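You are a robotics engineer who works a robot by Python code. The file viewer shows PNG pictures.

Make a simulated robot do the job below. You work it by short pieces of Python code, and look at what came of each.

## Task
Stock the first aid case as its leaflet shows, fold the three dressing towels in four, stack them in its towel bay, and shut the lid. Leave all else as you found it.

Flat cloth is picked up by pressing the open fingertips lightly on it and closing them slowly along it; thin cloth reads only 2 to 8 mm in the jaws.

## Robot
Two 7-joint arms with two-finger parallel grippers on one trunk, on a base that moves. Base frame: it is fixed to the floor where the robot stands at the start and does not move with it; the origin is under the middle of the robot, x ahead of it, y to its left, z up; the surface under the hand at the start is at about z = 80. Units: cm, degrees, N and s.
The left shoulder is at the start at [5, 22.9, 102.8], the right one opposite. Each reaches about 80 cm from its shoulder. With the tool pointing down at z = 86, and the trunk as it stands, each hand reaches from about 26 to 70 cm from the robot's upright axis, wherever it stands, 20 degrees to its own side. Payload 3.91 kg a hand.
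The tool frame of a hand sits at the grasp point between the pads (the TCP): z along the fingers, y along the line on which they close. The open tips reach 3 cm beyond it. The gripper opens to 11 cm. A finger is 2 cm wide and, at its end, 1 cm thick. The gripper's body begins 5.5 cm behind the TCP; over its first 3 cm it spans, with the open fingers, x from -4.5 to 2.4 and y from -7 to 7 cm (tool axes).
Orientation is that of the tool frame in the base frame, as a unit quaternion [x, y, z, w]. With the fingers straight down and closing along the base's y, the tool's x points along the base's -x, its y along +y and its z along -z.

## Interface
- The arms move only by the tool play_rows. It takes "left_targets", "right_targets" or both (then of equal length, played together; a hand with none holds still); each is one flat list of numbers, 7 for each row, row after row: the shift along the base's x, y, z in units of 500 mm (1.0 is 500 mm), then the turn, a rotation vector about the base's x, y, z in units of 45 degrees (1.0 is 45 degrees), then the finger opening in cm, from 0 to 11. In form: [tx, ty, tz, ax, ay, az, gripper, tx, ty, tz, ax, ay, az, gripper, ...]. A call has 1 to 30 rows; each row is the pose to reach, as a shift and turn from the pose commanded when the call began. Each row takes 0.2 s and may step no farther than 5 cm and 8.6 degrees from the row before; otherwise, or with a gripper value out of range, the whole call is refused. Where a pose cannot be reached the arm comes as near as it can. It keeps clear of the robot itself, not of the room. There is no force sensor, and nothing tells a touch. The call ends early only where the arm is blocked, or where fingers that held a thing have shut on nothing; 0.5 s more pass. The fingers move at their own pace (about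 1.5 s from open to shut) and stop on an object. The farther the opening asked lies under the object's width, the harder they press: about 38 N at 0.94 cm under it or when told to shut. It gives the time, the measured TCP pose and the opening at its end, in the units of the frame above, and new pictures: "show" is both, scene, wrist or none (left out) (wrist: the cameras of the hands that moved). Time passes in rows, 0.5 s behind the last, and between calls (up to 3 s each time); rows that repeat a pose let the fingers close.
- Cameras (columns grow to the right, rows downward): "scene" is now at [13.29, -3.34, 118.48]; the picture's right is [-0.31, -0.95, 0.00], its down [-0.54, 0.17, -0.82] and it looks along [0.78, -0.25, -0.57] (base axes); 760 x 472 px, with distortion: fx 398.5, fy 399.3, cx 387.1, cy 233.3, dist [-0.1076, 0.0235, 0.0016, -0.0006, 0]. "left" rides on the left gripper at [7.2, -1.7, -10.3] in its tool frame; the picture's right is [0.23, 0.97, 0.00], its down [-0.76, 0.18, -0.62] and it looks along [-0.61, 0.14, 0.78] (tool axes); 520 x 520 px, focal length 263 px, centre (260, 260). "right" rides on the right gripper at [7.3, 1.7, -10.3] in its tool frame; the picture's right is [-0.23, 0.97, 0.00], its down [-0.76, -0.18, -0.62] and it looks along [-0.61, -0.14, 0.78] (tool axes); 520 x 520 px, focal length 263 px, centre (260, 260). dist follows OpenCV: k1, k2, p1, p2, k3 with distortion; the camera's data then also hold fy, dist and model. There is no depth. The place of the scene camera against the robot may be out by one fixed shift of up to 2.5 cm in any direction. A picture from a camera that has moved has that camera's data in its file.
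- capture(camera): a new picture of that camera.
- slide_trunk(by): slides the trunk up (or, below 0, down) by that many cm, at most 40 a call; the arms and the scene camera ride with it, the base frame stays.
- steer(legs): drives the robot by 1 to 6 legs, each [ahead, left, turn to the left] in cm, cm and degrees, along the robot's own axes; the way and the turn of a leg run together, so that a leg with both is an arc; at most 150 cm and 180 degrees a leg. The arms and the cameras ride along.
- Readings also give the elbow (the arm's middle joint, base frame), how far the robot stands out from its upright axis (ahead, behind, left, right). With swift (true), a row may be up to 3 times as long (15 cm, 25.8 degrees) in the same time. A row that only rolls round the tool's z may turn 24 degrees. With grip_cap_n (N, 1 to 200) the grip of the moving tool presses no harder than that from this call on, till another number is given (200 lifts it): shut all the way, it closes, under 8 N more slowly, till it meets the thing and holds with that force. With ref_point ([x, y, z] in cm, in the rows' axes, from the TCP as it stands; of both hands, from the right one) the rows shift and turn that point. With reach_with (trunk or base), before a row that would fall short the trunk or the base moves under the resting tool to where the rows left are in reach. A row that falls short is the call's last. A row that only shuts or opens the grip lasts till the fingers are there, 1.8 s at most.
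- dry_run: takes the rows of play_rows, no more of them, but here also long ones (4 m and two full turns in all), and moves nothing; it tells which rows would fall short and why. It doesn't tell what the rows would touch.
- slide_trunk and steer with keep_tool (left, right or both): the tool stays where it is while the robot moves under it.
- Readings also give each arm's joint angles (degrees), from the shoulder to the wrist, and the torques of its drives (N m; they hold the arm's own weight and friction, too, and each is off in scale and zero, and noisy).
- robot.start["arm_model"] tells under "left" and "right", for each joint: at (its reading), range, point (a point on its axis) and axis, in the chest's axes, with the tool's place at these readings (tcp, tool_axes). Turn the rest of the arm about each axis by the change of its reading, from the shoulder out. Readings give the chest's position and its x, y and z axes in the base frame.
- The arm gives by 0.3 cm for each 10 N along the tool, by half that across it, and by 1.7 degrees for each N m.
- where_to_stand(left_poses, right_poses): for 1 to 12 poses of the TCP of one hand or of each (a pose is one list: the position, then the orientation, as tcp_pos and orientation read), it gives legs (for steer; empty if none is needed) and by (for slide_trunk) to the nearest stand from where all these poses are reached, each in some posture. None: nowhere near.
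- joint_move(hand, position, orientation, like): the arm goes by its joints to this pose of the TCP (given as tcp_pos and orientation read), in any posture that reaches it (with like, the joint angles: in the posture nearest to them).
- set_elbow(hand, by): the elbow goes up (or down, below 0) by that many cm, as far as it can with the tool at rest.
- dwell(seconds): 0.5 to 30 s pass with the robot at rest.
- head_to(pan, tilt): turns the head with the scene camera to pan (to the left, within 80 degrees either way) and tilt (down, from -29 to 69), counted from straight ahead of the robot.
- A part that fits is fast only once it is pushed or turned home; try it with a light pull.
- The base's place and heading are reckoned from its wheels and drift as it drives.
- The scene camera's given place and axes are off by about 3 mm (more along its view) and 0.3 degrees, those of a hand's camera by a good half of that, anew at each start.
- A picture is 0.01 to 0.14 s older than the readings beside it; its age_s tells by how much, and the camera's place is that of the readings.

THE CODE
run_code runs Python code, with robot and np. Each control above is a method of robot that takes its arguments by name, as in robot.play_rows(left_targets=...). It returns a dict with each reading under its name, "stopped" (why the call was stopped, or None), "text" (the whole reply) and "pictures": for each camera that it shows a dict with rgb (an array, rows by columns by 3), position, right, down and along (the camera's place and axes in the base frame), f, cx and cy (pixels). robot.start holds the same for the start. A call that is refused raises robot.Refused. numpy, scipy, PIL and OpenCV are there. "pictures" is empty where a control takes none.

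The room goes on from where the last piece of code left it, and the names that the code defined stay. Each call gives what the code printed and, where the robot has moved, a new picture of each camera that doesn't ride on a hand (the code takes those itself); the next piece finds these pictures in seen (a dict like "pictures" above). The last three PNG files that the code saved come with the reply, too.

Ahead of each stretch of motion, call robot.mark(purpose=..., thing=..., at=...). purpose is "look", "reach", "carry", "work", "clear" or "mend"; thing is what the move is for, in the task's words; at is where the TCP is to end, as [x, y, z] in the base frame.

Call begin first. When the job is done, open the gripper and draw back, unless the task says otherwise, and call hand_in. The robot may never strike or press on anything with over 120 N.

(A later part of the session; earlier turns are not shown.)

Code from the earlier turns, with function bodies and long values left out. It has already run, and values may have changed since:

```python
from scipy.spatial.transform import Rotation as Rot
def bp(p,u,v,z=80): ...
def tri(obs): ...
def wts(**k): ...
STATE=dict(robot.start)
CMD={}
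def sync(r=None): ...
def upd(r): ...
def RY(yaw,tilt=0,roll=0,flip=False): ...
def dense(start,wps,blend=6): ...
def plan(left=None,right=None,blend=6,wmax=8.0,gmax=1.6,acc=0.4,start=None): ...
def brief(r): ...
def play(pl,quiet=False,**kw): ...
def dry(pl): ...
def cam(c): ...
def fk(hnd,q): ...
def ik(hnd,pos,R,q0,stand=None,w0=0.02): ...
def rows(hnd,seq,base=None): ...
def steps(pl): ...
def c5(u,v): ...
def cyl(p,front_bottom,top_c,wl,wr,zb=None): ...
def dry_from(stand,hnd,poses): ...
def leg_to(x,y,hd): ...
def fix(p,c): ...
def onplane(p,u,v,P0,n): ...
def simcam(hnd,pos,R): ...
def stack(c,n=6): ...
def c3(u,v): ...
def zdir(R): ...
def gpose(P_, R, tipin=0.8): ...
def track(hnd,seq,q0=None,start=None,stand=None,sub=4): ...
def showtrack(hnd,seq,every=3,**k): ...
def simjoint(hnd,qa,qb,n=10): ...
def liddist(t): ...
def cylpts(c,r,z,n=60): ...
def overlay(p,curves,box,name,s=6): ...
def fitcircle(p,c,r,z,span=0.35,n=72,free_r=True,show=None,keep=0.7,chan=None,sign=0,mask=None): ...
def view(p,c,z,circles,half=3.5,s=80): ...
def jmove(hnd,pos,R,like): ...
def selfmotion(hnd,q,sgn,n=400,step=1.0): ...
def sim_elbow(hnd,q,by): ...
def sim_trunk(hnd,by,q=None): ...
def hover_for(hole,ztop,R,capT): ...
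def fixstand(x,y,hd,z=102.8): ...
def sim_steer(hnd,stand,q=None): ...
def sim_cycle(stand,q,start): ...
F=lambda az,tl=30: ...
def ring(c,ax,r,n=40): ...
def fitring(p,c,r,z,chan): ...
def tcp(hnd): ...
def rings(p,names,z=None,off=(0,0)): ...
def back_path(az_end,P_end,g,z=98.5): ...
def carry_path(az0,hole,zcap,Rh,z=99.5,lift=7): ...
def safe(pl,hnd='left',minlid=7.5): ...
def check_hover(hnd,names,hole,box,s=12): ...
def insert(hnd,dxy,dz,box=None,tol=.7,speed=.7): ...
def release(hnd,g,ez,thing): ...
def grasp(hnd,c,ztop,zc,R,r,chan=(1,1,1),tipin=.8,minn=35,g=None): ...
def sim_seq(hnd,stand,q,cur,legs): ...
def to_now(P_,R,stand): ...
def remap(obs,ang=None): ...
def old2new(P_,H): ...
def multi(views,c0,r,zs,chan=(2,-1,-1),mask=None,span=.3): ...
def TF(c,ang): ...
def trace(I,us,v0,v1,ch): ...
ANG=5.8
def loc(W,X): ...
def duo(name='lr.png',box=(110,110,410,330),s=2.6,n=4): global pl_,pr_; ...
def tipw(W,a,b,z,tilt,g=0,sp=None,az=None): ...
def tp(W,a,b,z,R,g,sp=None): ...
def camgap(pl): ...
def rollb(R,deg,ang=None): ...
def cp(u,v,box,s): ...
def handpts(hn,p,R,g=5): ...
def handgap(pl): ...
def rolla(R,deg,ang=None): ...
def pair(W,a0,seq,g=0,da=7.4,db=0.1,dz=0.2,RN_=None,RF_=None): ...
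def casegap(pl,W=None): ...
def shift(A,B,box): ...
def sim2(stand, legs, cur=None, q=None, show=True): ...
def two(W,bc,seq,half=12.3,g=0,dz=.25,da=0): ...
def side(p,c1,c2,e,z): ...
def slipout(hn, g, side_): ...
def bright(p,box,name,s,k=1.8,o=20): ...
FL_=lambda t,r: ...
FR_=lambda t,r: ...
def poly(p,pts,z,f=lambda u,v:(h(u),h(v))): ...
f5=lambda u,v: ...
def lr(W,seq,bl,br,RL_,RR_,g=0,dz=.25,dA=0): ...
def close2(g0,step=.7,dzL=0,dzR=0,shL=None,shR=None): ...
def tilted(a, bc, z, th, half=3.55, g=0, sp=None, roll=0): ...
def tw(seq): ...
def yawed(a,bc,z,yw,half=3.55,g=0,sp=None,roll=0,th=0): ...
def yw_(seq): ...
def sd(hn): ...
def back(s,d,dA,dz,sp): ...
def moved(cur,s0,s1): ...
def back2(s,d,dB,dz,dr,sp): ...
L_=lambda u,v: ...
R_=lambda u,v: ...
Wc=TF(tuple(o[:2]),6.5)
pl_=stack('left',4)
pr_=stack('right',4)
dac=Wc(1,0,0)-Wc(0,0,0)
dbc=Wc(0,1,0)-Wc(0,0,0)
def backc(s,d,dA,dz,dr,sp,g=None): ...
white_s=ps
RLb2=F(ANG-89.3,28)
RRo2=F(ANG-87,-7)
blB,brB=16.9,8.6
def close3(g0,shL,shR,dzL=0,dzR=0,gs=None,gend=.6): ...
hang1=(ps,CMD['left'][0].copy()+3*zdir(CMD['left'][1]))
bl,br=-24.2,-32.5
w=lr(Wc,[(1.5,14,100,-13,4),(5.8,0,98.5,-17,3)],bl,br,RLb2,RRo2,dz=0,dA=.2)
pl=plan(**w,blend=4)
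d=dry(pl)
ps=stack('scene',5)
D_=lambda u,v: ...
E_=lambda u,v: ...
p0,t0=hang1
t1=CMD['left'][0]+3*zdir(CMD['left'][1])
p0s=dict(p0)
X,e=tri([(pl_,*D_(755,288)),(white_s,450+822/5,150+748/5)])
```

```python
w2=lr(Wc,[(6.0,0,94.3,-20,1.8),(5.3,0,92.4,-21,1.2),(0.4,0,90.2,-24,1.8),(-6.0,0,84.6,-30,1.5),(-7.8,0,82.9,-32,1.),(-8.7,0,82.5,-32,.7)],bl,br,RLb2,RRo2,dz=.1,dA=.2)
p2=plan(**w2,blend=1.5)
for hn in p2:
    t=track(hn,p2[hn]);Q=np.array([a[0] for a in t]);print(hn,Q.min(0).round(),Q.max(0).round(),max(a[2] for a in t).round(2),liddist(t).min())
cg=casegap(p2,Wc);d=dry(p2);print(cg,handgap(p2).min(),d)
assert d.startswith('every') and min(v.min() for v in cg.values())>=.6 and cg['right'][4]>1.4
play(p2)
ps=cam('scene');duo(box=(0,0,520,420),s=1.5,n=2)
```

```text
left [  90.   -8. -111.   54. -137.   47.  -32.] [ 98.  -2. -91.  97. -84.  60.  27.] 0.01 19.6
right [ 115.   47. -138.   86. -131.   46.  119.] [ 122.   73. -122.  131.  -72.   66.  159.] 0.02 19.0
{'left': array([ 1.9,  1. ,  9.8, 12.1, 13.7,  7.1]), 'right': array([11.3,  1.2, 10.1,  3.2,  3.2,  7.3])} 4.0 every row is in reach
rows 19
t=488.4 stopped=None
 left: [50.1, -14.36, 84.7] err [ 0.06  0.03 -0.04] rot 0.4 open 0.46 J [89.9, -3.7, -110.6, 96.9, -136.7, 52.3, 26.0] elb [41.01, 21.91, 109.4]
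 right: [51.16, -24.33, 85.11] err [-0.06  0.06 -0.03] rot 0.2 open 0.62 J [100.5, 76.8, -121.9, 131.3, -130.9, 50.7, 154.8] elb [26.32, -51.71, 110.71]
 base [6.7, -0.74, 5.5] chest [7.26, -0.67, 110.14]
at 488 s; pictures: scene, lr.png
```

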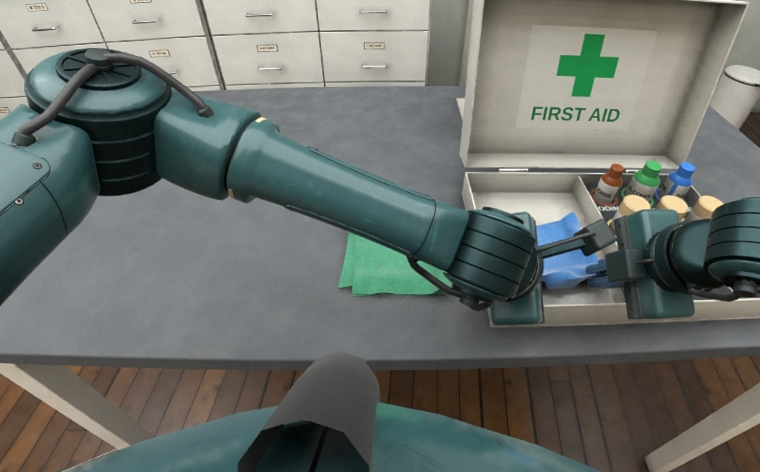

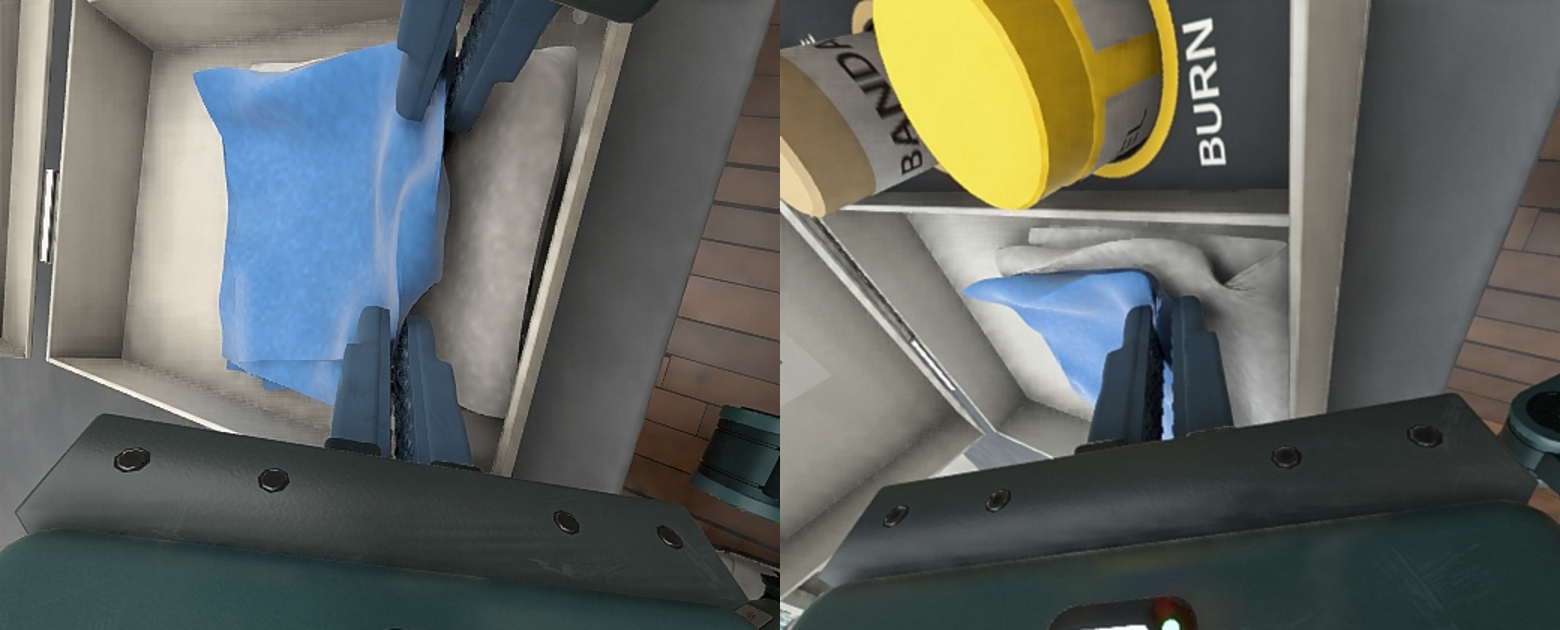

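```python
pl_=stack('left',4);pr_=stack('right',4)
bright(pr_,(100,130,360,300),'r.png',5,k=1.7,o=30)
bright(pl_,(110,10,420,310),'l.png',4,k=1.7,o=30)
for nm,uv,zs in [('w lower end',(1030,235),(80.3,80.8)),('w upper end',(997,257),(80.8,81.5)),('blue bead',(964,291),(81.5,82.5))]:
    print(nm,[loc(Wc,bp(pr_,*R_(*uv),z)) for z in zs])
for nm,uv,zs in [('c1',(240,362),(81,82)),('c2',(222,356),(80.6,81.5)),('c3',(229,370),(80.6,81.5)),('c4',(264,388),(80.8,81.5)),('bead',(193,72),(81.5,82.5)),('w far',(250,68),(81,82)),('w spine',(577,48),(81,82)),('w spine2',(500,417),(81,82))]:
    print(nm,[loc(Wc,bp(pl_,*L_(*uv),z)) for z in zs])
X,e=tri([(pl_,*L_(193,72)),(pr_,*R_(964,291))]);print(loc(Wc,X),e)
X,e=tri([(pl_,*L_(250,68)),(pr_,*R_(1000,268))]);print(loc(Wc,X),e)
```

```text
w lower end [array([  0.53, -34.28,  80.3 ]), array([ -0.17, -34.57,  80.8 ])]
w upper end [array([  3.39, -33.11,  80.8 ]), array([  2.21, -33.6 ,  81.5 ])]
blue bead [array([  7.58, -30.81,  81.5 ]), array([  5.39, -31.76,  82.5 ])]
c1 [array([  0.18, -21.2 ,  81.  ]), array([ -0.81, -21.42,  82.  ])]
c2 [array([  1.91, -21.15,  80.6 ]), array([  0.94, -21.34,  81.5 ])]
c3 [array([  1.27, -20.52,  80.6 ]), array([  0.33, -20.75,  81.5 ])]
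c4 [array([ -1.45, -20.22,  80.8 ]), array([ -2.07, -20.41,  81.5 ])]
bead [array([  5.47, -34.91,  81.5 ]), array([  4.09, -34.21,  82.5 ])]
w far [array([  2.18, -35.18,  81.  ]), array([  1.06, -34.48,  82.  ])]
w spine [array([-12.56, -34.78,  81.  ]), array([-12.72, -34.11,  82.  ])]
w spine2 [array([-13.08, -22.02,  81.  ]), array([-13.21, -22.19,  82.  ])]
[  2.08 -33.19  83.98] [0.03, 0.03]
[  0.19 -33.94  82.8 ] [0.02, 0.02]
at 489 s; pictures: r.png, l.png
```

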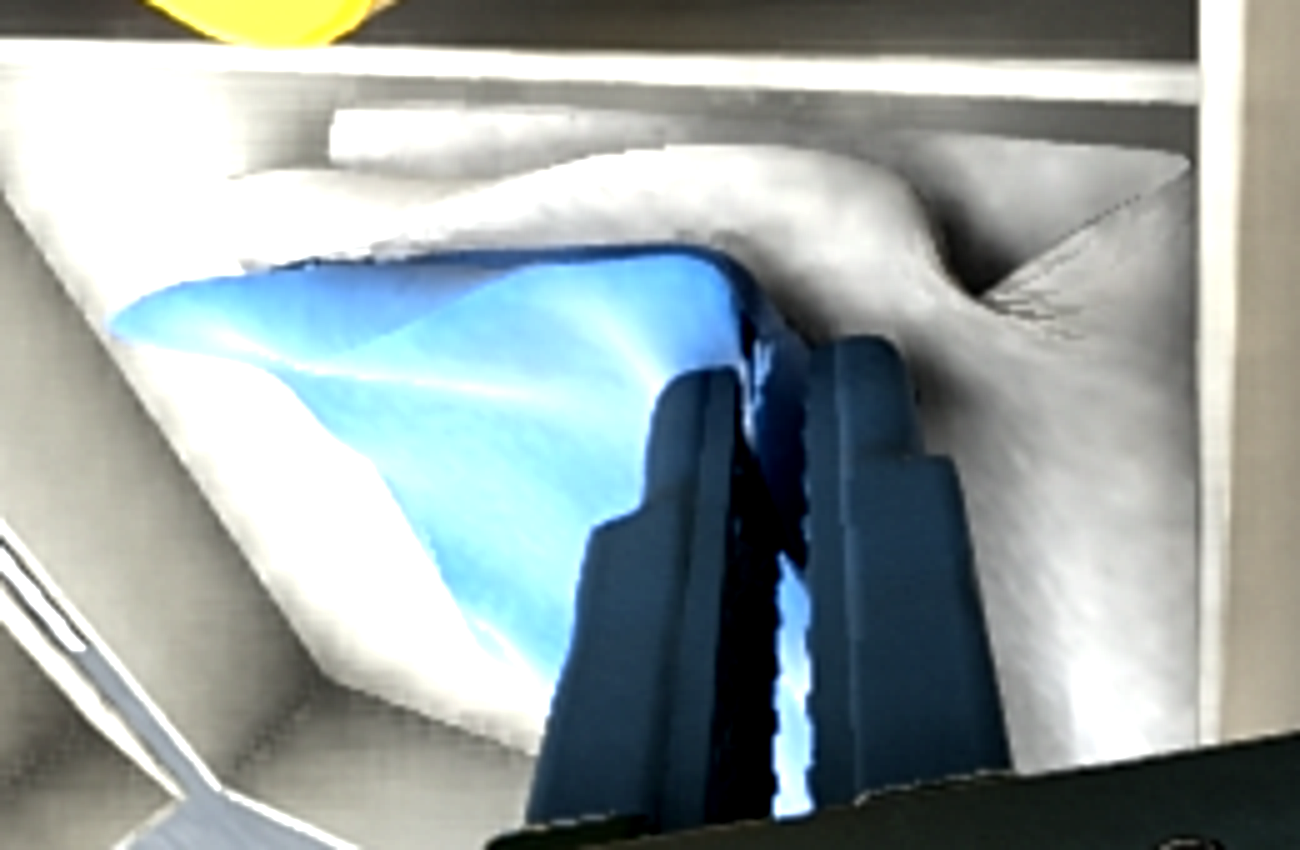

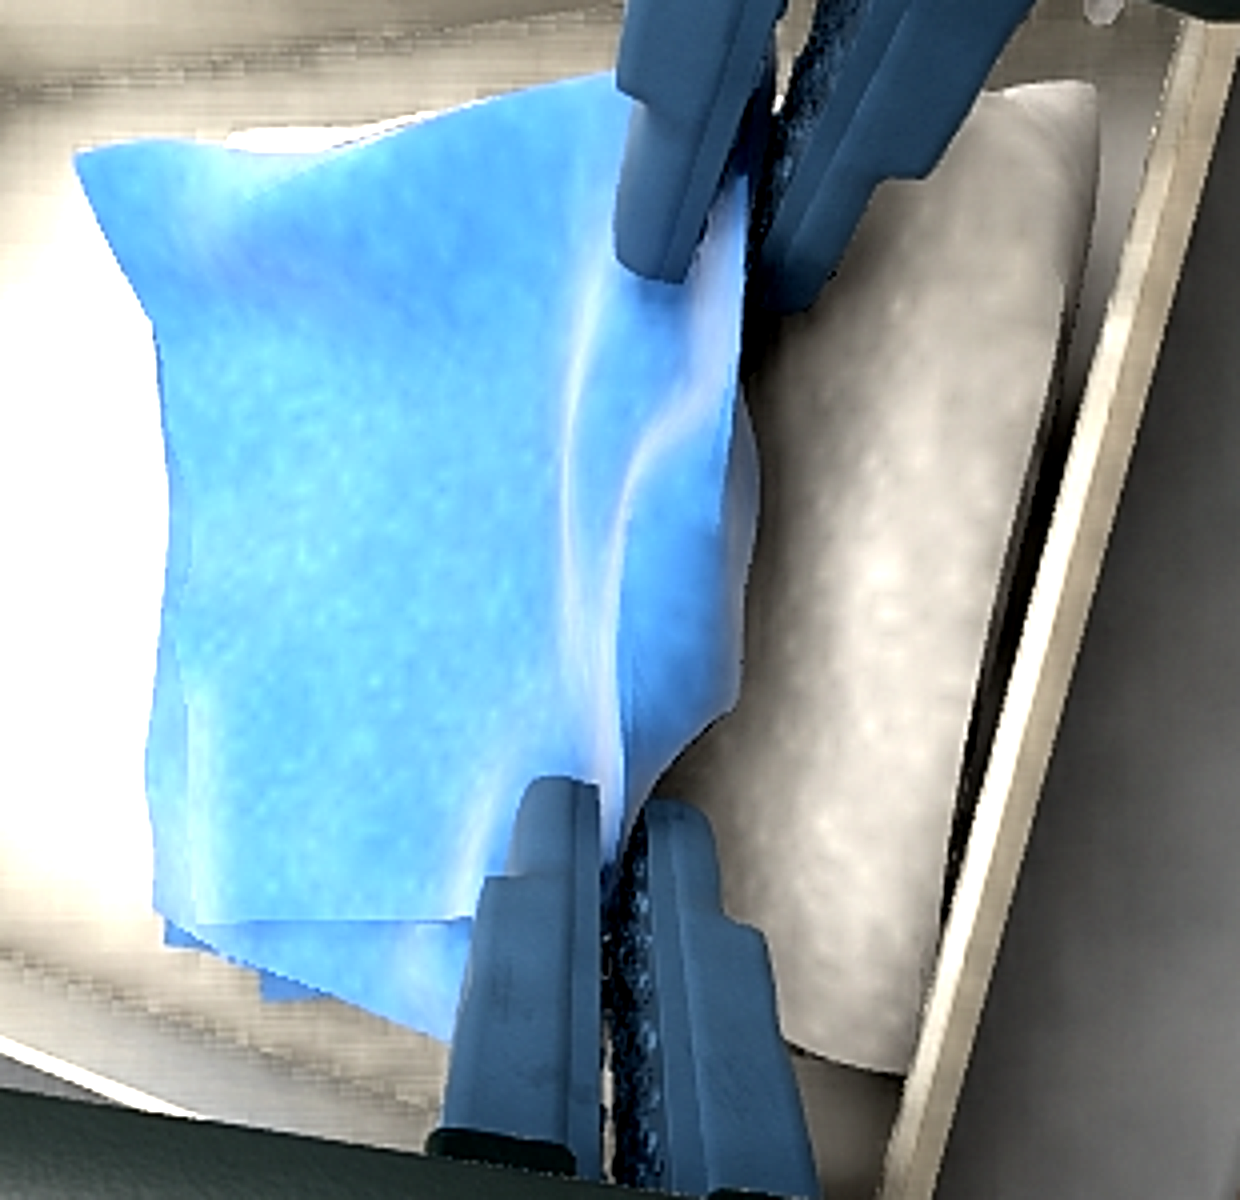

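```python
g_s=white_s
for nm,uv,z in [('near-right',(452,290),80.8),('far-right',(435,214),82),('far-left',(350,215.5),82),('near-left top',(352,295.5),80.2),('near-left 2',(338.5,287.5),80)]:
    print(nm,loc(Wc,bp(g_s,*uv,z)))
def rp(a,b,z,yw,roll,sp,half=4.15,g=0,dz=.1,RL_=None,RR_=None,dR=(0,0)):
    Rz=Rot.from_euler('z',yw,degrees=True);c=Wc(a,b,z);v=Rz.apply(dbc)
    A=Rz*rollb(RL_ or RLb2,roll,6.5);B=Rz*rollb(RR_ or RRg,roll,6.5)
    return (gpose(c+half*v,A,0),A,g,sp),(gpose(c-half*v+[0,0,dz]+dR[0]*dac+dR[1]*dbc,B,0),B,g,sp)
def rw(seq,**k):
    w=[rp(*s[:6],**{**k,**(s[6] if len(s)>6 else {})}) for s in seq];return dict(left=[a for a,b in w],right=[b for a,b in w])
RRg=F(ANG-89.3,-7)
sL=slipout('left',2.0,sd('left'));sR=slipout('right',2.0,sd('right'))
rel1=dict(left=[tuple(sL)+(0.25,)],right=[tuple(sR)+(0.25,)])
mid=rw([(-9,-24,92,20,-15,3.5,dict(g=3)),(-4,-17,92,60,-7,3.5,dict(g=3.5)),(-2.8,-13,88.5,90,-3,3,dict(g=3.5))],half=4.4)
rel2=dict(left=[backc(sL,2.2,0,.2,0,1.2),backc(sL,4.4,-.6,.2,0,1.6)]+mid['left'],right=[backc(sR,2.2,0,.2,0,1.2),backc(sR,4.4,-.6,.2,0,1.6)]+mid['right'])
standB=(*STATE['chest position'][:2],5.5,110.15)
legs=[('rel1',rel1),('rel2',rel2),('down',rw([(-2.8,-13.2,80.2,90,-4,1)],g=3.5)),('lift',rw([(-2.8,-10,88,90,-6,2),(-2.8,-9,98,80,-8,2.5)])),('carry',rw([(0,-17,100.5,45,-12,3.5),(5.5,-28.3,100,0,-18,3)])),('lay',rw([(5.5,-28.3,94,0,-21,2),(0,-28.3,91,0,-26,2),(-8.7,-28.3,84,0,-36,2)]))]
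cur={hn:list(CMD[hn]) for hn in CMD};q={hn:np.array(STATE[hn+'_joint angles']) for hn in CMD}
for nm,w in legs:
    p_=plan(**w,start=cur,blend=2);cg=casegap(p_,Wc)
    cur,q,_=sim2(standB,[(nm,w)],cur=cur,q=q);print('     ',len(p_['left']),cg)
```

```text
near-right [ -8.94 -14.49  80.8 ]
far-right [  4.47 -13.45  82.  ]
far-left [ 4.29 -0.54 82.  ]
near-left top [-9.21 -1.4  80.2 ]
near-left 2 [-7.74  0.49 80.  ]
rel1     | l [90, -4, -110, 97, -136, 52, 26] e0.0 J2min -4 J4 97-97 lid 34 | r [101, 76, -122, 130, -129, 51, 154] e0.0 J2min 76 J4 130-131 lid 34 gap 4.0
      4 {'left': array([ 1.8,  0.6, 18.1, 12.1, 13.7, 19. ]), 'right': array([11.3,  0.7, 18.1,  3.2,  3.2, 19. ])}
rel2     | l [94, -1, -97, 98, -114, 90, 100] e0.0 J2min -3 J4 98-107 lid 34 | r [99, 17, -105, 69, -70, 84, 48] e0.0 J2min 17 J4 69-136 lid 15 gap 3.9
      17 {'left': array([ 1.8,  0.5, 18.3, 12.4, 14. , 19.3]), 'right': array([ 4.7,  0.8, 10.4,  3.2,  3.4,  2.4])}
down     | l [86, -3, -106, 93, -122, 84, 103] e0.0 J2min -3 J4 93-98 lid 33 | r [91, 17, -108, 69, -74, 75, 47] e0.0 J2min 17 J4 69-70 lid 13 gap 4.0
      10 {'left': array([ 1.4,  1.8, 18. , 18.4, 19.7, 19.1]), 'right': array([ 1.5, 12.4,  6.6, 18.5, 19.7,  1.1])}
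lift     | l [104, 9, -90, 106, -105, 94, 85] e0.0 J2min -3 J4 94-106 lid 33 | r [107, 17, -100, 68, -63, 88, 59] e0.0 J2min 15 J4 68-69 lid 14 gap 3.9
      10 {'left': array([ 2. ,  2.6, 18.1, 18.8, 20. , 19.3]), 'right': array([ 2. , 12.8,  7.5, 19. , 20. ,  1.4])}
carry    | l [96, -8, -82, 54, -92, 66, -31] e0.0 J2min -8 J4 54-105 lid 21 | r [118, 49, -111, 87, -76, 73, 123] e0.0 J2min 19 J4 70-87 lid 18 gap 3.3
      12 {'left': array([15.1, 16.9, 16.3, 19.9, 18. ,  8.3]), 'right': array([14.8, 20.4, 16.8, 15.7, 12.3,  5.4])}
lay      | l [84, -2, -104, 99, -143, 62, 21] e0.0 J2min -7 J4 55-99 lid 20 | r [105, 79, -126, 134, -136, 50, 159] e0.0 J2min 50 J4 88-134 lid 20 gap 4.0
      14 {'left': array([ 2.6,  1.6, 11.1, 12.2, 13.8,  7.8]), 'right': array([11.8,  1.7, 11.5,  3.5,  3.9,  8.2])}
at 489 s; pictures: none, as the robot has not moved
```

```python
RRg=F(ANG-89.3,0);RLg=F(ANG-89.3,33)
G=dict(RL_=RLg,RR_=RRg)
sL=slipout('left',1.9,sd('left'));sR=slipout('right',1.9,sd('right'))
rel1=dict(left=[tuple(sL)+(0.25,)],right=[tuple(sR)+(0.25,)])
mid=rw([(-9,-24,92,20,-15,3.5,dict(g=3)),(-4.5,-17,92,60,-7,3.5,dict(g=3.5)),(-2.8,-12.5,88,90,-3,3,dict(g=3.5))],half=4.6,**G)
rel2=dict(left=[backc(sL,2.2,.2,.3,0,1.2),backc(sL,4.4,-.5,.3,0,1.6)]+mid['left'],right=[backc(sR,2.2,.2,.3,0,1.2),backc(sR,4.4,-.5,.3,0,1.6)]+mid['right'])
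legs=[('rel1',rel1),('rel2',rel2),('down',rw([(-2.8,-13.2,80.2,90,-4,1)],g=3.5,half=4.5,**G))]
cur={hn:list(CMD[hn]) for hn in CMD};q={hn:np.array(STATE[hn+'_joint angles']) for hn in CMD};P=[]
for nm,w in legs:
    p_=plan(**w,start=cur,blend=2);cg=casegap(p_,Wc);P.append(p_)
    cur,q,e=sim2(standB,[(nm,w)],cur=cur,q=q);print('     ',len(p_['left']),cg)
    assert e<.3 and min(v.min() for v in cg.values())>=.5 and handgap(p_).min()>2.5
robot.mark(purpose='clear',thing='blue dressing towel',at=list(map(float,rel2['left'][2][0])))
play(P[0],quiet=True)
d=dry(P[1]);print(d);assert d.startswith('every')
robot.mark(purpose='reach',thing='green dressing towel',at=list(map(float,P[2]['left'][-1][0])))
play(P[1])
ps=stack('scene',3);bright(ps,(450,150,680,340),'s.png',5,k=1.3,o=20);duo(box=(0,0,520,420),s=1.5,n=2)
```

```text
rel1     | l [90, -4, -110, 97, -136, 53, 26] e0.0 J2min -4 J4 97-97 lid 34 | r [101, 76, -122, 130, -129, 51, 154] e0.0 J2min 76 J4 130-131 lid 34 gap 4.0
      4 {'left': array([ 1.8,  0.6, 18.2, 12.1, 13.7, 19.1]), 'right': array([11.3,  0.7, 18.2,  3.2,  3.2, 19.1])}
rel2     | l [90, 0, -97, 102, -122, 93, 103] e0.0 J2min -3 J4 98-110 lid 34 | r [100, 20, -106, 77, -76, 78, 54] e0.0 J2min 20 J4 77-136 lid 17 gap 3.7
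      17 {'left': array([ 1.8,  0.7, 18.4, 12.4, 14. , 19.3]), 'right': array([ 4.6,  0.8, 10.2,  3.2,  3.4,  4.1])}
down     | l [83, -3, -105, 96, -130, 88, 105] e0.0 J2min -3 J4 96-102 lid 35 | r [93, 20, -109, 77, -81, 70, 53] e0.0 J2min 20 J4 77-78 lid 15 gap 4.2
      9 {'left': array([ 1.3,  1.3, 18.4, 18.4, 19.7, 19.4]), 'right': array([ 1.5, 11.6,  7.9, 18.6, 19.7,  2.6])}
every row is in reach
rows 17
t=494.0 stopped=None
 left: [50.02, -4.09, 90.5] err [ 0.06  0.1  -0.01] rot 0.3 open 3.45 J [90.5, -0.2, -97.3, 101.6, -122.4, 93.4, 102.8] elb [41.01, 23.59, 110.2]
 right: [60.73, -2.92, 91.07] err [ 0.01  0.07 -0.03] rot 0.1 open 3.45 J [98.7, 20.4, -103.9, 77.3, -77.6, 78.9, 54.1] elb [44.7, -28.9, 114.2]
 base [6.7, -0.74, 5.4] chest [7.26, -0.67, 110.21]
at 494 s; pictures: scene, s.png, lr.png
```

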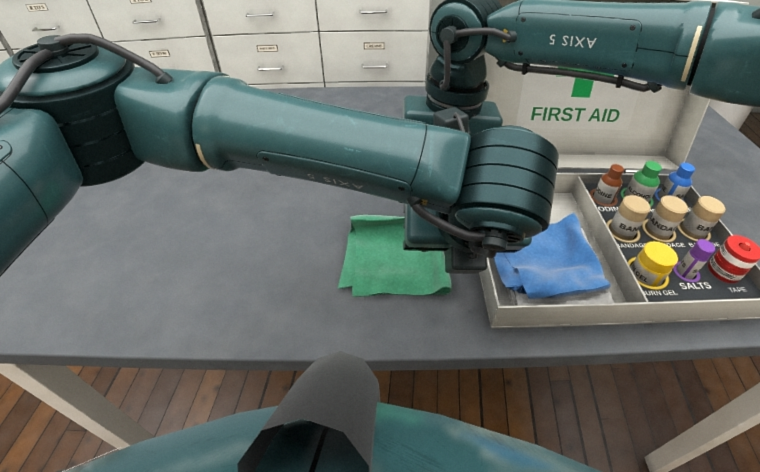

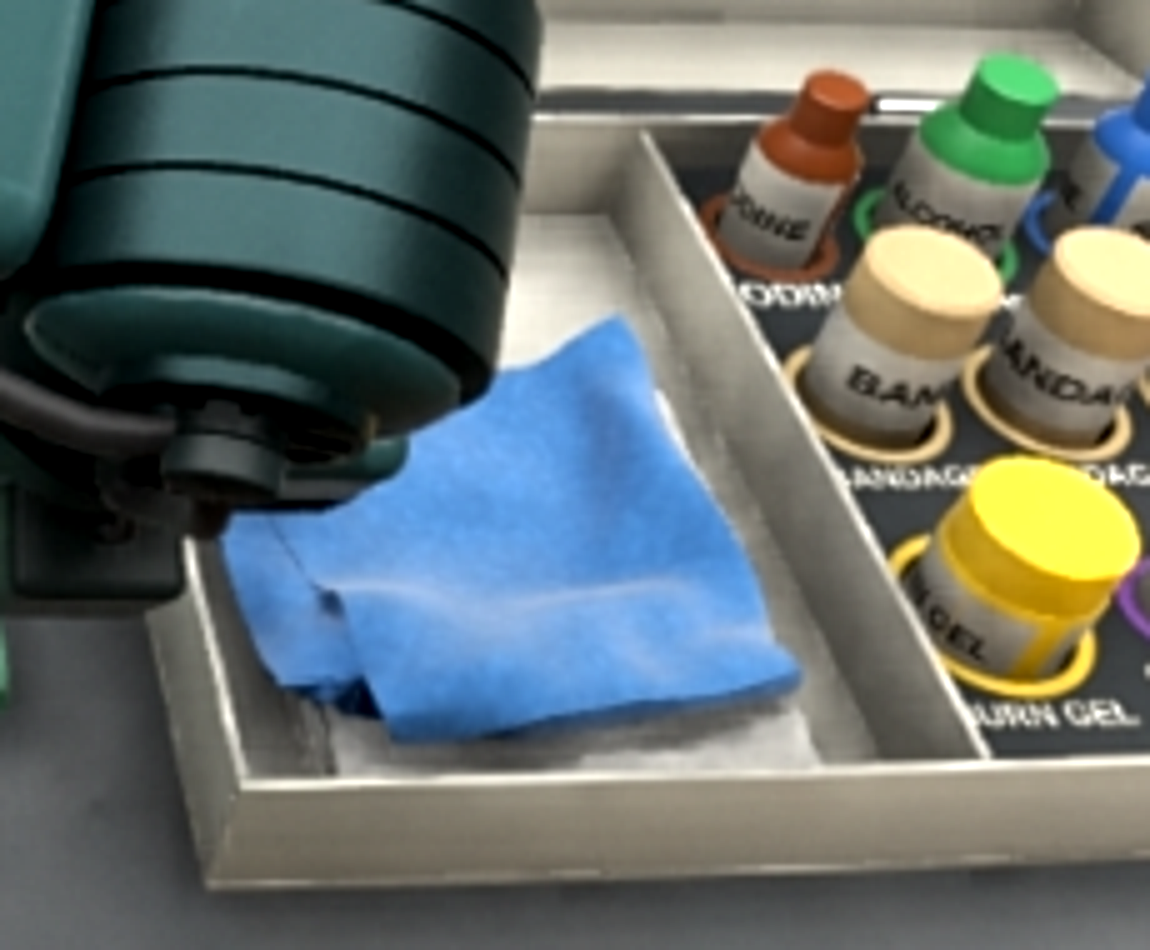

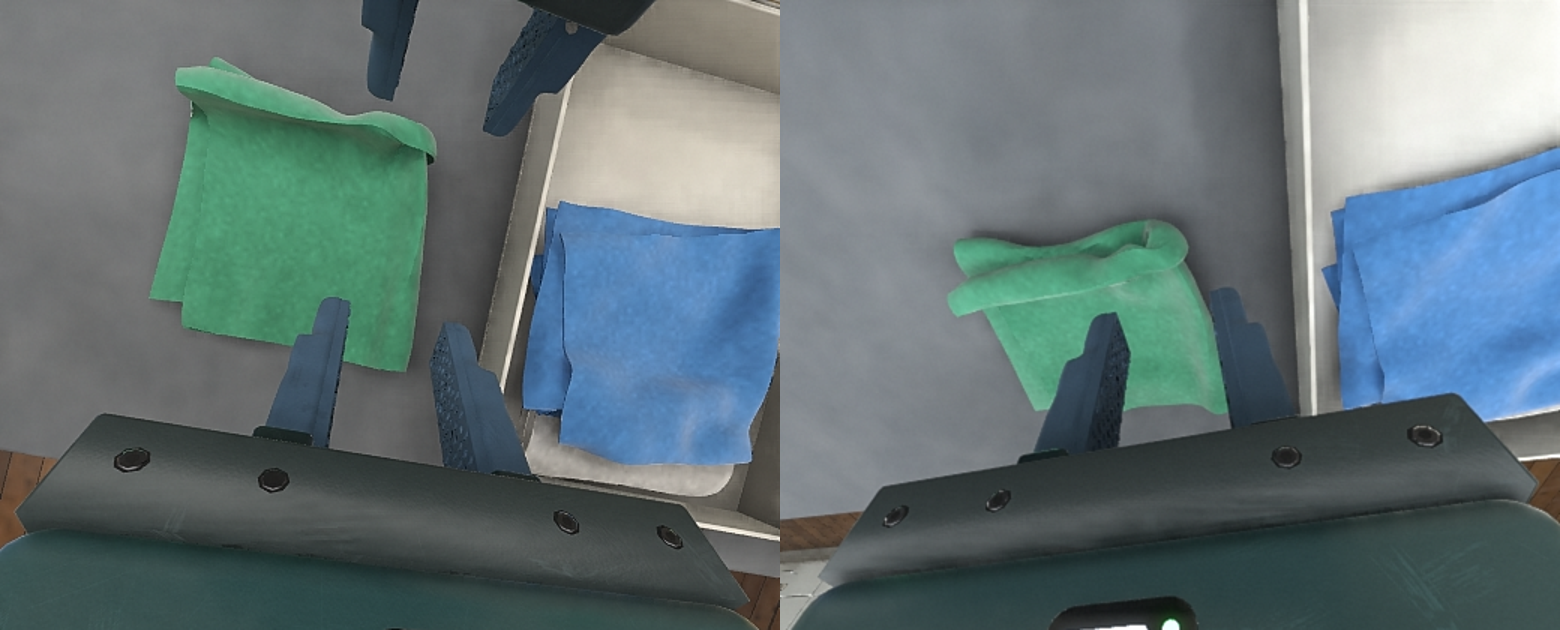

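```python
stack2=(ps,pl_,pr_)
for nm,uv,zs in [('spine near',(405,372),(80.3,81)),('spine mid',(420,270),(80.3,81)),('spine far',(428,170),(80.3,81)),('cuff',(436,150),(81,82.5)),('flap base',(385,150),(80.3,81)),('wall',(500,260),(80,)),('walltop',(530,265),(84.3,)),('c1',(183,326),(80.3,)),('c2',(149,297),(80,))]:
    print('L',nm,[loc(Wc,bp(pl_,*L_(*uv),z)) for z in zs])
for nm,uv,zs in [('spine',(1212,330),(80.3,81)),('spine far',(1185,265),(80.3,81)),('cuff',(1188,243),(81,82.5)),('cuff far',(1150,220),(80.5,81.5)),('flap edge',(1110,283),(82,83)),('wall',(1285,200),(80,)),('walltop',(1312,200),(84.3,))]:
    print('R',nm,[loc(Wc,bp(pr_,*R_(*uv),z)) for z in zs])
for nm,a_,b_ in [('flap left',(176,78),(950,302)),('lower bead',(212,60),(954,245)),('cuff',(434,145),(1187,245))]:
    X,e=tri([(pl_,*L_(*a_)),(pr_,*R_(*b_))]);print(nm,loc(Wc,X),e)
bright(pl_,(80,20,320,270),'l.png',4,k=1.7,o=30);bright(pr_,(95,125,315,290),'r.png',5,k=1.7,o=30)
```

```text
L spine near [array([ -8.82, -14.17,  80.3 ]), array([ -8.8 , -14.08,  81.  ])]
L spine mid [array([ -2.94, -13.86,  80.3 ]), array([ -3.1 , -13.79,  81.  ])]
L spine far [array([  2.48, -13.21,  80.3 ]), array([  2.16, -13.16,  81.  ])]
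L cuff [array([  3.26, -13.37,  81.  ]), array([  2.49, -13.25,  82.5 ])]
L flap base [array([  2.97, -10.66,  80.3 ]), array([  2.63, -10.69,  81.  ])]
L wall [array([ -1.34, -18.39,  80.  ])]
L walltop [array([ -2.52, -18.6 ,  84.3 ])]
L c1 [array([-8.67, -1.49, 80.3 ])]
L c2 [array([-7.45,  0.66, 80.  ])]
R spine [array([ -3.3 , -13.49,  80.3 ]), array([ -2.89, -13.54,  81.  ])]
R spine far [array([  1.04, -12.71,  80.3 ]), array([  1.31, -12.79,  81.  ])]
R cuff [array([  2.41, -13.17,  81.  ]), array([  2.91, -13.3 ,  82.5 ])]
R cuff far [array([  3.79, -11.47,  80.5 ]), array([  4.05, -11.64,  81.5 ])]
R flap edge [array([ 1.57, -8.83, 82.  ]), array([ 1.96, -9.14, 83.  ])]
R wall [array([  3.14, -18.22,  80.  ])]
R walltop [array([  4.13, -18.59,  84.3 ])]
flap left [ 2.68 -0.55 82.93] [0.13, 0.13]
lower bead [ 4.93 -1.18 81.04] [0.1, 0.1]
cuff [  2.78 -13.17  82.32] [0.05, 0.05]
at 494 s; pictures: l.png, r.png
```

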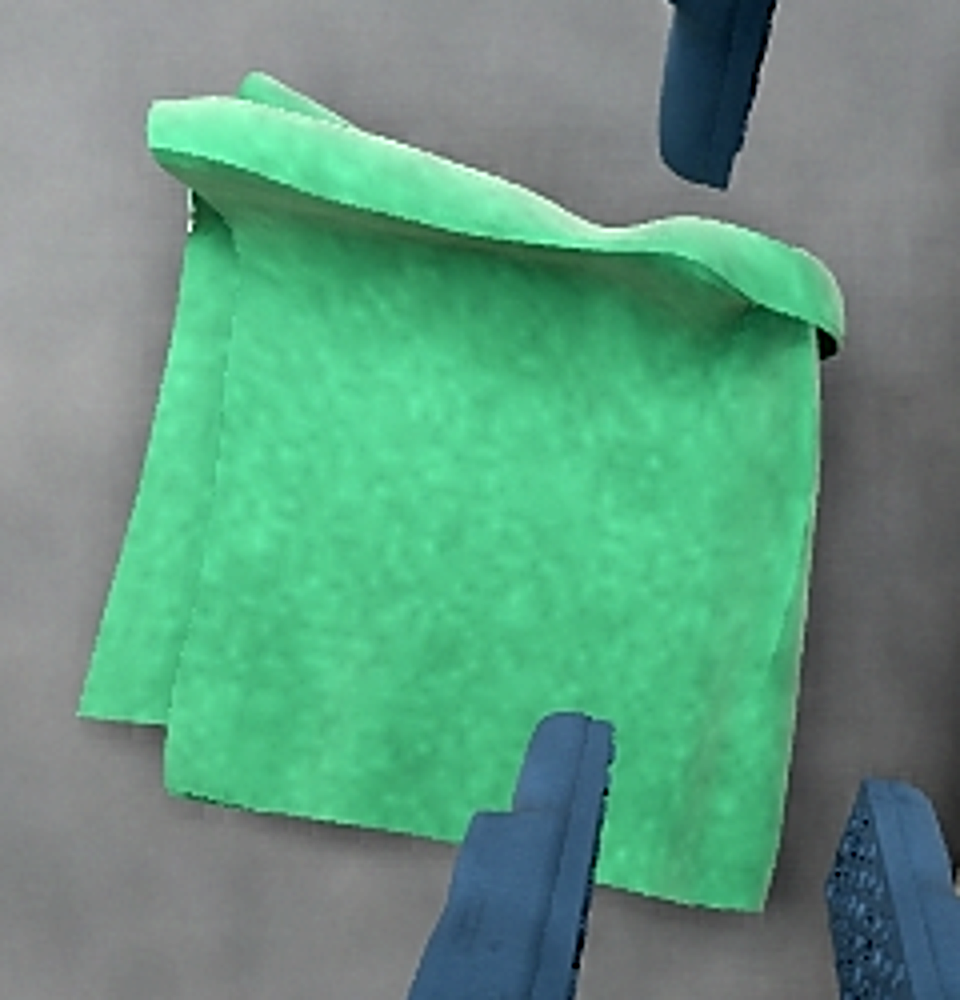

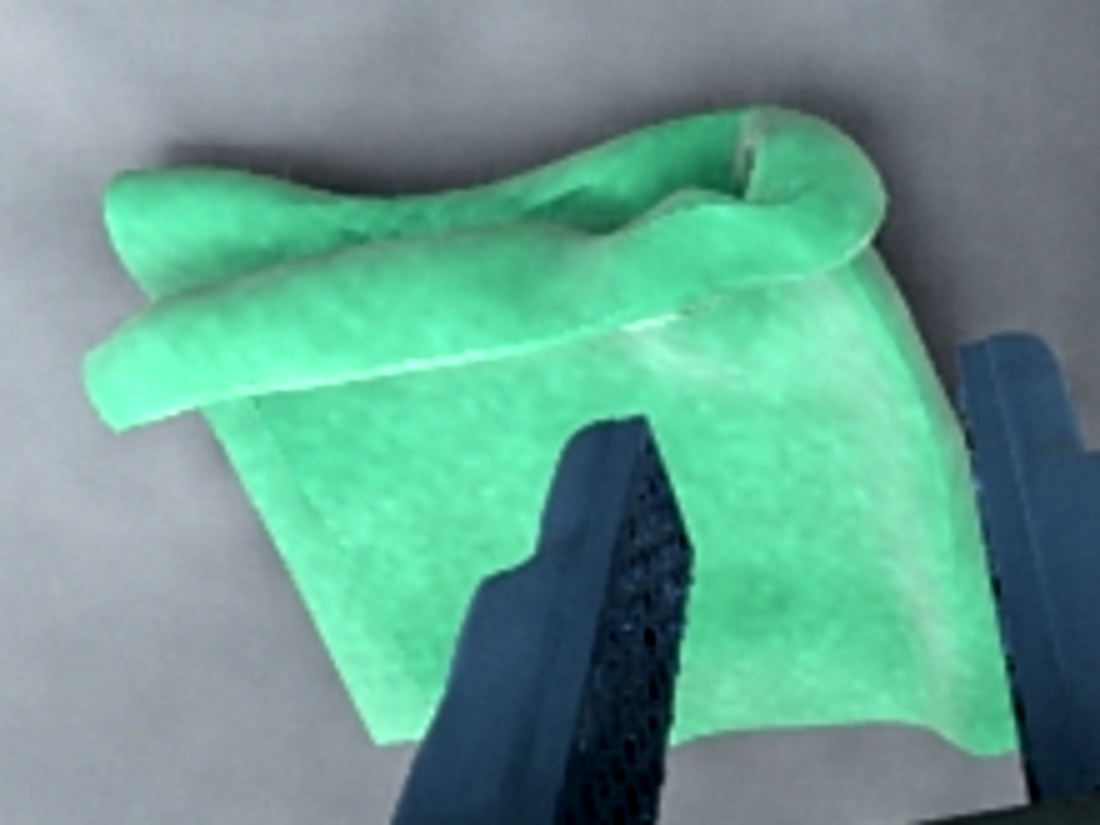

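```python
RNg=rolla(F(ANG+2,33),4,6.5);RFg=rolla(F(ANG+2,-3),4,6.5)
print(zdir(RNg).round(2),zdir(RFg).round(2),zdir(CMD['left'][1]).round(2))
w=dict(left=[tp(Wc,-6.7,-13.5,83.5,RNg,4,2),tp(Wc,-6.6,-13.55,80.15,RNg,4,.7)],right=[tp(Wc,0.4,-12.6,83.7,RFg,4,2),tp(Wc,0.3,-12.55,80.2,RFg,4,.7)])
pl=plan(**w,blend=1);cg=casegap(pl,Wc);d=dry(pl);print(handgap(pl),cg,d)
assert d.startswith('every') and handgap(pl).min()>2.0 and min(v.min() for v in cg.values())>=.6
play(pl)
duo(box=(60,0,460,340),s=1.9,n=1)
```

```text
[ 0.53  0.13 -0.84] [-0.06  0.06 -1.  ] [ 0.54  0.11 -0.84]
[4.2 3.8 3.4 3.2 3.2 3.1 3.1 3.1 3. ] {'left': array([ 0.8,  1.2, 17.6, 17.8, 19.2, 18.6]), 'right': array([ 1.8, 11. ,  7.6, 19.1, 20.3,  3.3])} every row is in reach
rows 9
t=496.1 stopped=None
 left: [50.88, -5.14, 82.86] err [0.   0.09 0.2 ] rot 0.2 open 3.93 J [84.3, -4.4, -105.5, 93.6, -128.5, 87.3, 105.3] elb [40.8, 21.4, 106.5]
 right: [59.4, -3.14, 83.31] err [0.   0.1  0.12] rot 0.5 open 4.05 J [91.8, 20.1, -107.8, 77.1, -79.6, 72.2, 52.7] elb [45.02, -28.82, 110.4]
 base [6.7, -0.74, 5.5] chest [7.21, -0.65, 110.06]
at 496 s; pictures: scene, lr.png
```

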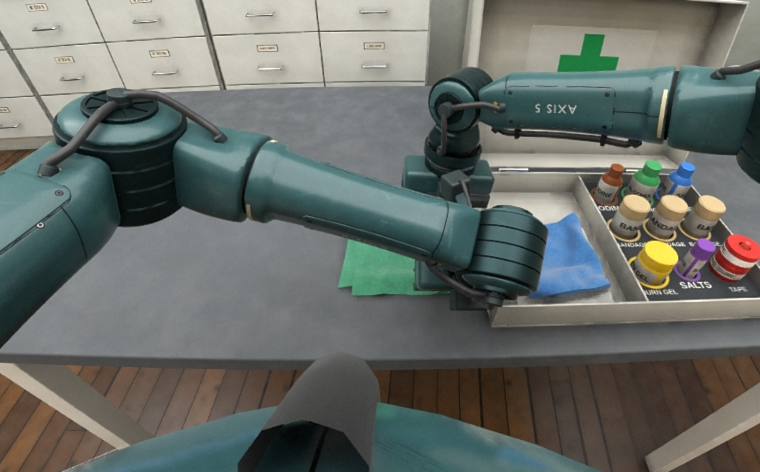

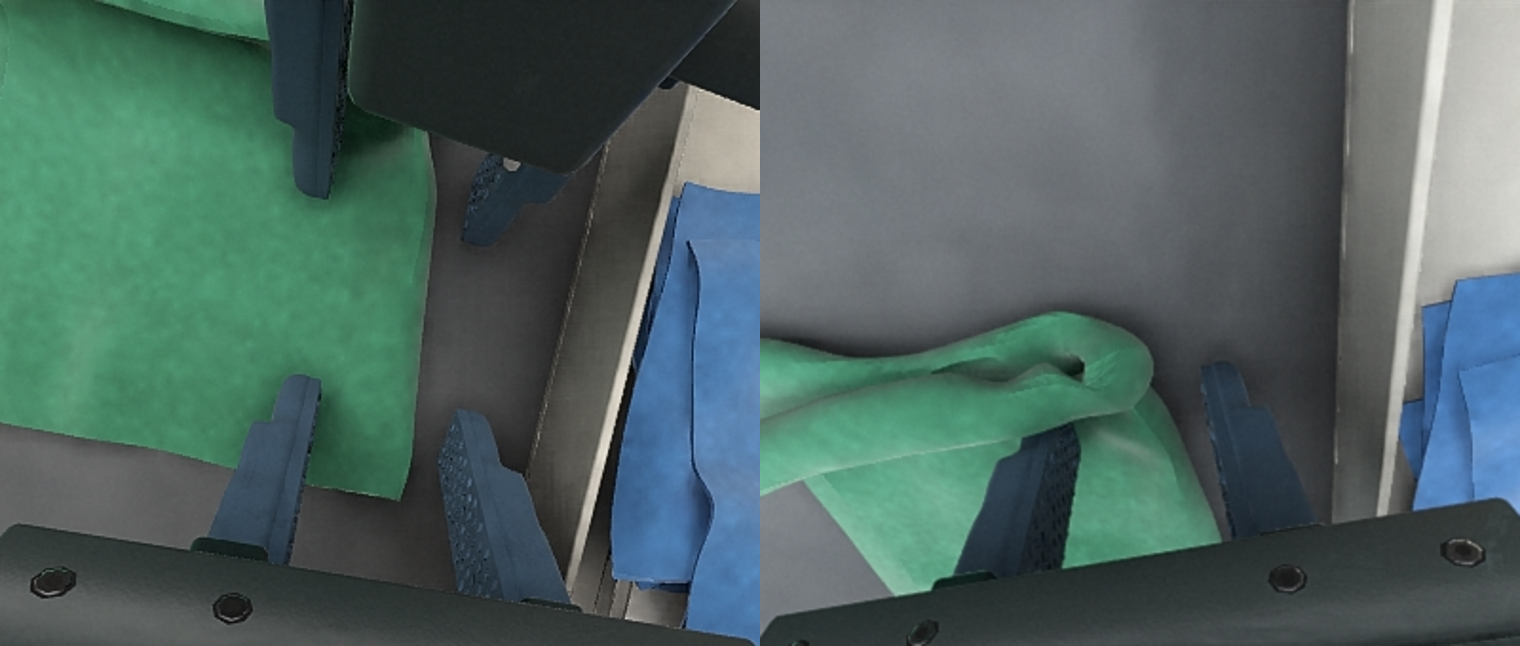

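```python
pL,RL0,_=CMD['left'];pR,RR0,_=CMD['right']
gl=[3.1,2.2,1.3,0,0];gr=[3.1,2.2,1.4,1.4,1.4]
out=dict(left=[(pL+dbc*1.7*min(1,(4-g)/3.4)+[0,0,-.05+(.1 if i==4 else 0)],RL0,g) for i,g in enumerate(gl)],
         right=[(pR+dbc*(4-g)/2+[0,0,-.1+(.2 if i==4 else 0)],RR0,g) for i,g in enumerate(gr)])
try: play(out)
except RuntimeError: pass
duo(box=(60,0,460,340),s=1.9,n=1)
```

```text
rows 5
t=497.6 stopped=None
 left: [50.68, -3.48, 83.03] err [-0.01  0.06  0.32] rot 0.4 open 0.32 J [84.8, -1.5, -105.7, 97.1, -129.1, 87.6, 106.0] elb [40.79, 22.99, 106.7]
 right: [59.26, -1.87, 83.39] err [0.01 0.08 0.1 ] rot 0.3 open 1.43 J [91.6, 18.2, -107.4, 75.8, -79.3, 72.5, 53.4] elb [45.21, -27.69, 110.3]
 base [6.7, -0.74, 5.5] chest [7.19, -0.65, 110.03]
at 498 s; pictures: scene, lr.png
```

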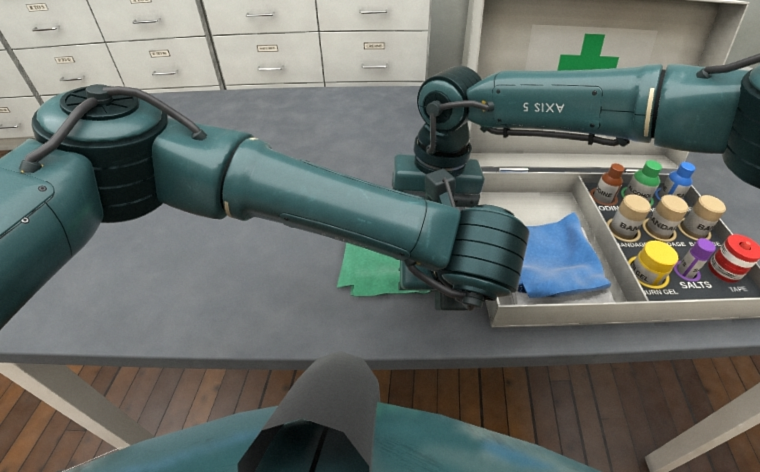

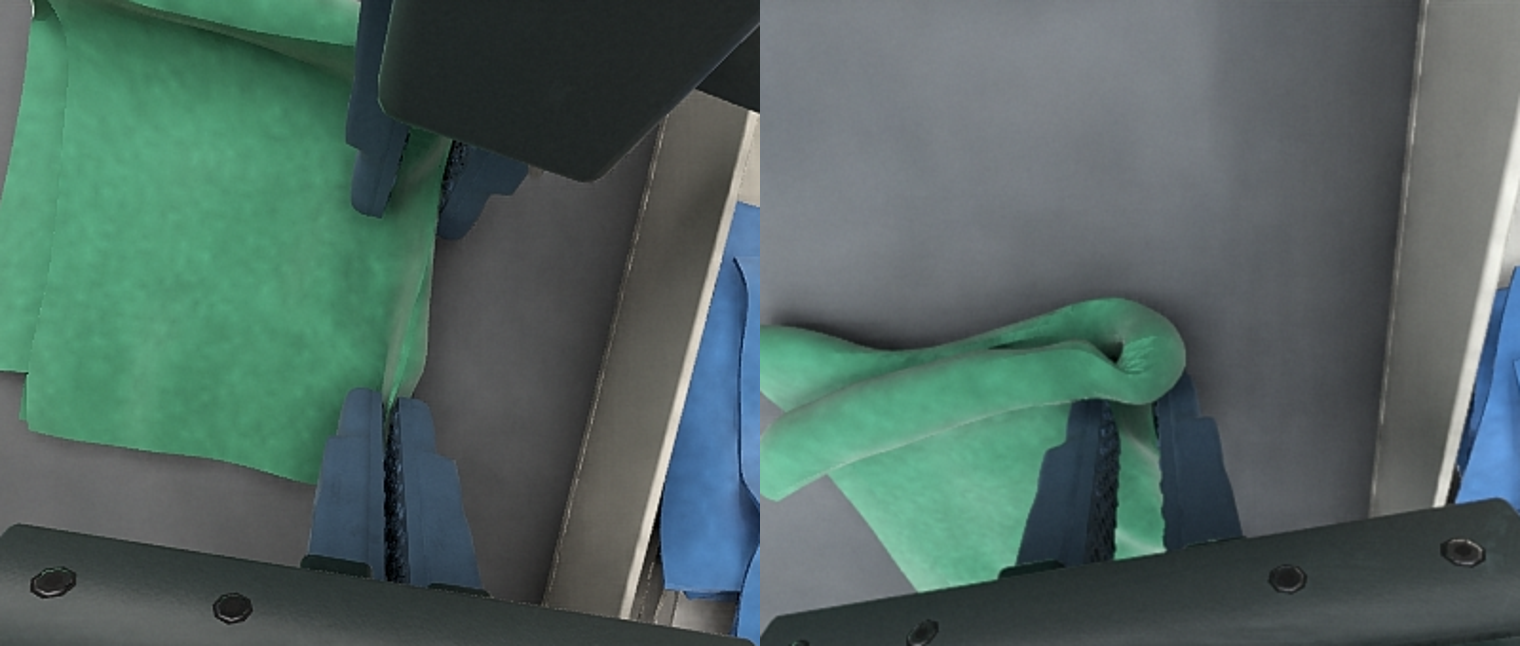

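```python
RFg2=rolla(F(ANG+2,3),4,6.5)
tipR=loc(Wc,CMD['right'][0]+3*zdir(CMD['right'][1]));print(tipR)
robot.mark(purpose='work',thing='green dressing towel',at=list(map(float,gpose(Wc(3.4,tipR[1]+.25,tipR[2]+.3),RFg2,0))))
pl=plan(right=[tp(Wc,0.7,tipR[1],tipR[2]+.3,RFg,1.4,.5),tp(Wc,3.4,tipR[1]+.25,tipR[2]+.3,RFg2,1.4,.6)],blend=.3)
cg=casegap(pl,Wc);print(cg);assert cg['right'].min()>1.5
play(pl)
duo(box=(60,0,460,340),s=1.9,n=1)
```

```text
[  0.3  -11.25  80.3 ]
{'right': array([ 4.2, 11.7,  7.9, 20.5, 21.6,  3.2])}
rows 7
t=499.4 stopped=None
 left: [50.89, -3.42, 83.01] err [0.2  0.12 0.3 ] rot 0.7 open 0.32 J [84.8, -1.4, -105.9, 97.0, -129.4, 87.5, 106.0] elb [40.79, 22.99, 106.7]
 right: [61.83, -1.32, 83.62] err [-0.16  0.07  0.03] rot 0.5 open 1.4 J [91.9, 16.8, -107.7, 73.1, -82.9, 69.5, 53.1] elb [45.3, -27.0, 110.48]
 base [6.7, -0.74, 5.4] chest [7.21, -0.66, 110.04]
at 499 s; pictures: scene, lr.png
```

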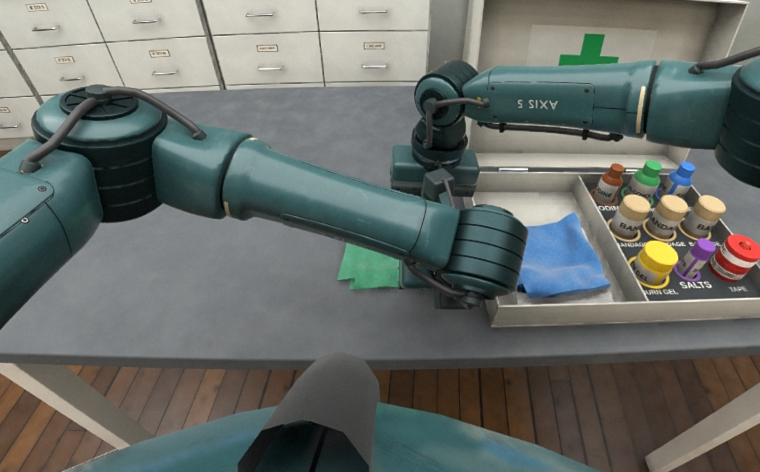

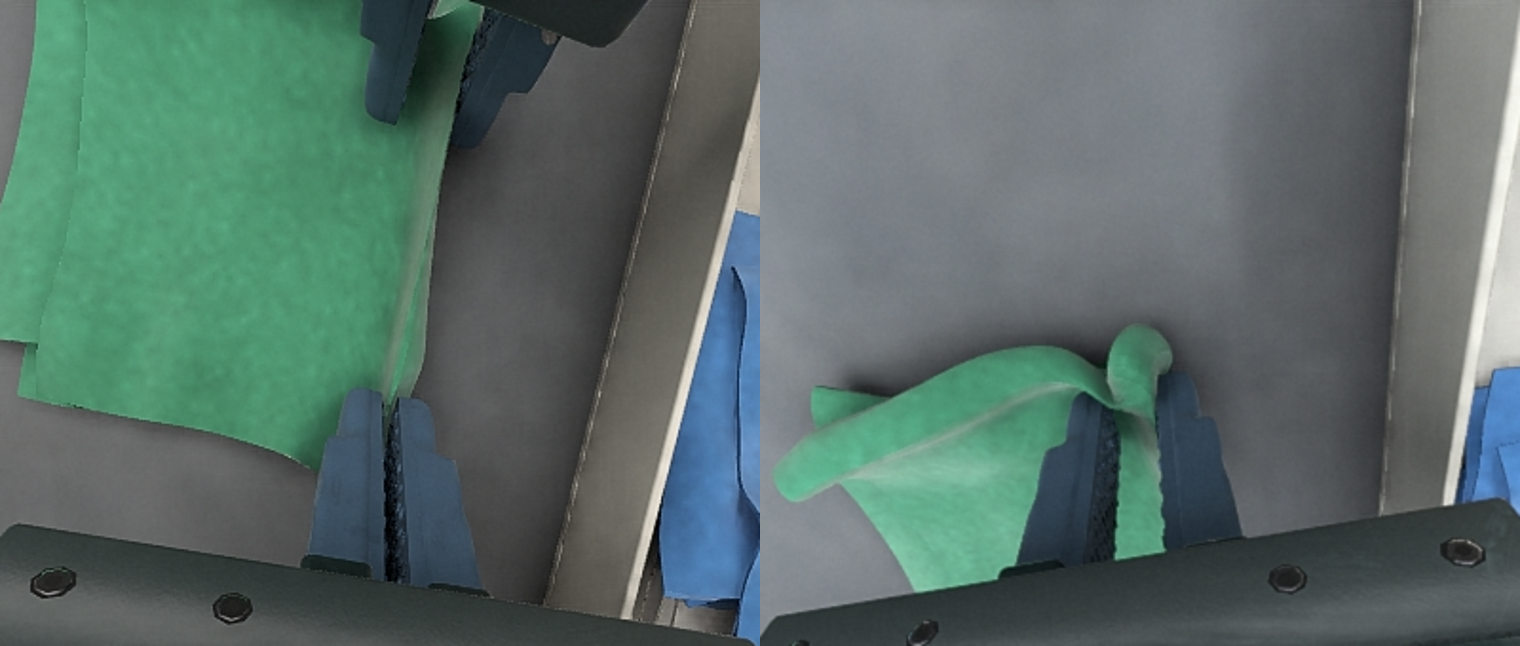

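```python
pr_=stack('right',3);pl_=stack('left',2)
bright(pr_,(50,140,330,310),'r.png',5,k=1.7,o=30);bright(pl_,(0,0,400,300),'l.png',3,k=1.9,o=20)
```

```text
at 499 s; pictures: r.png, l.png
```

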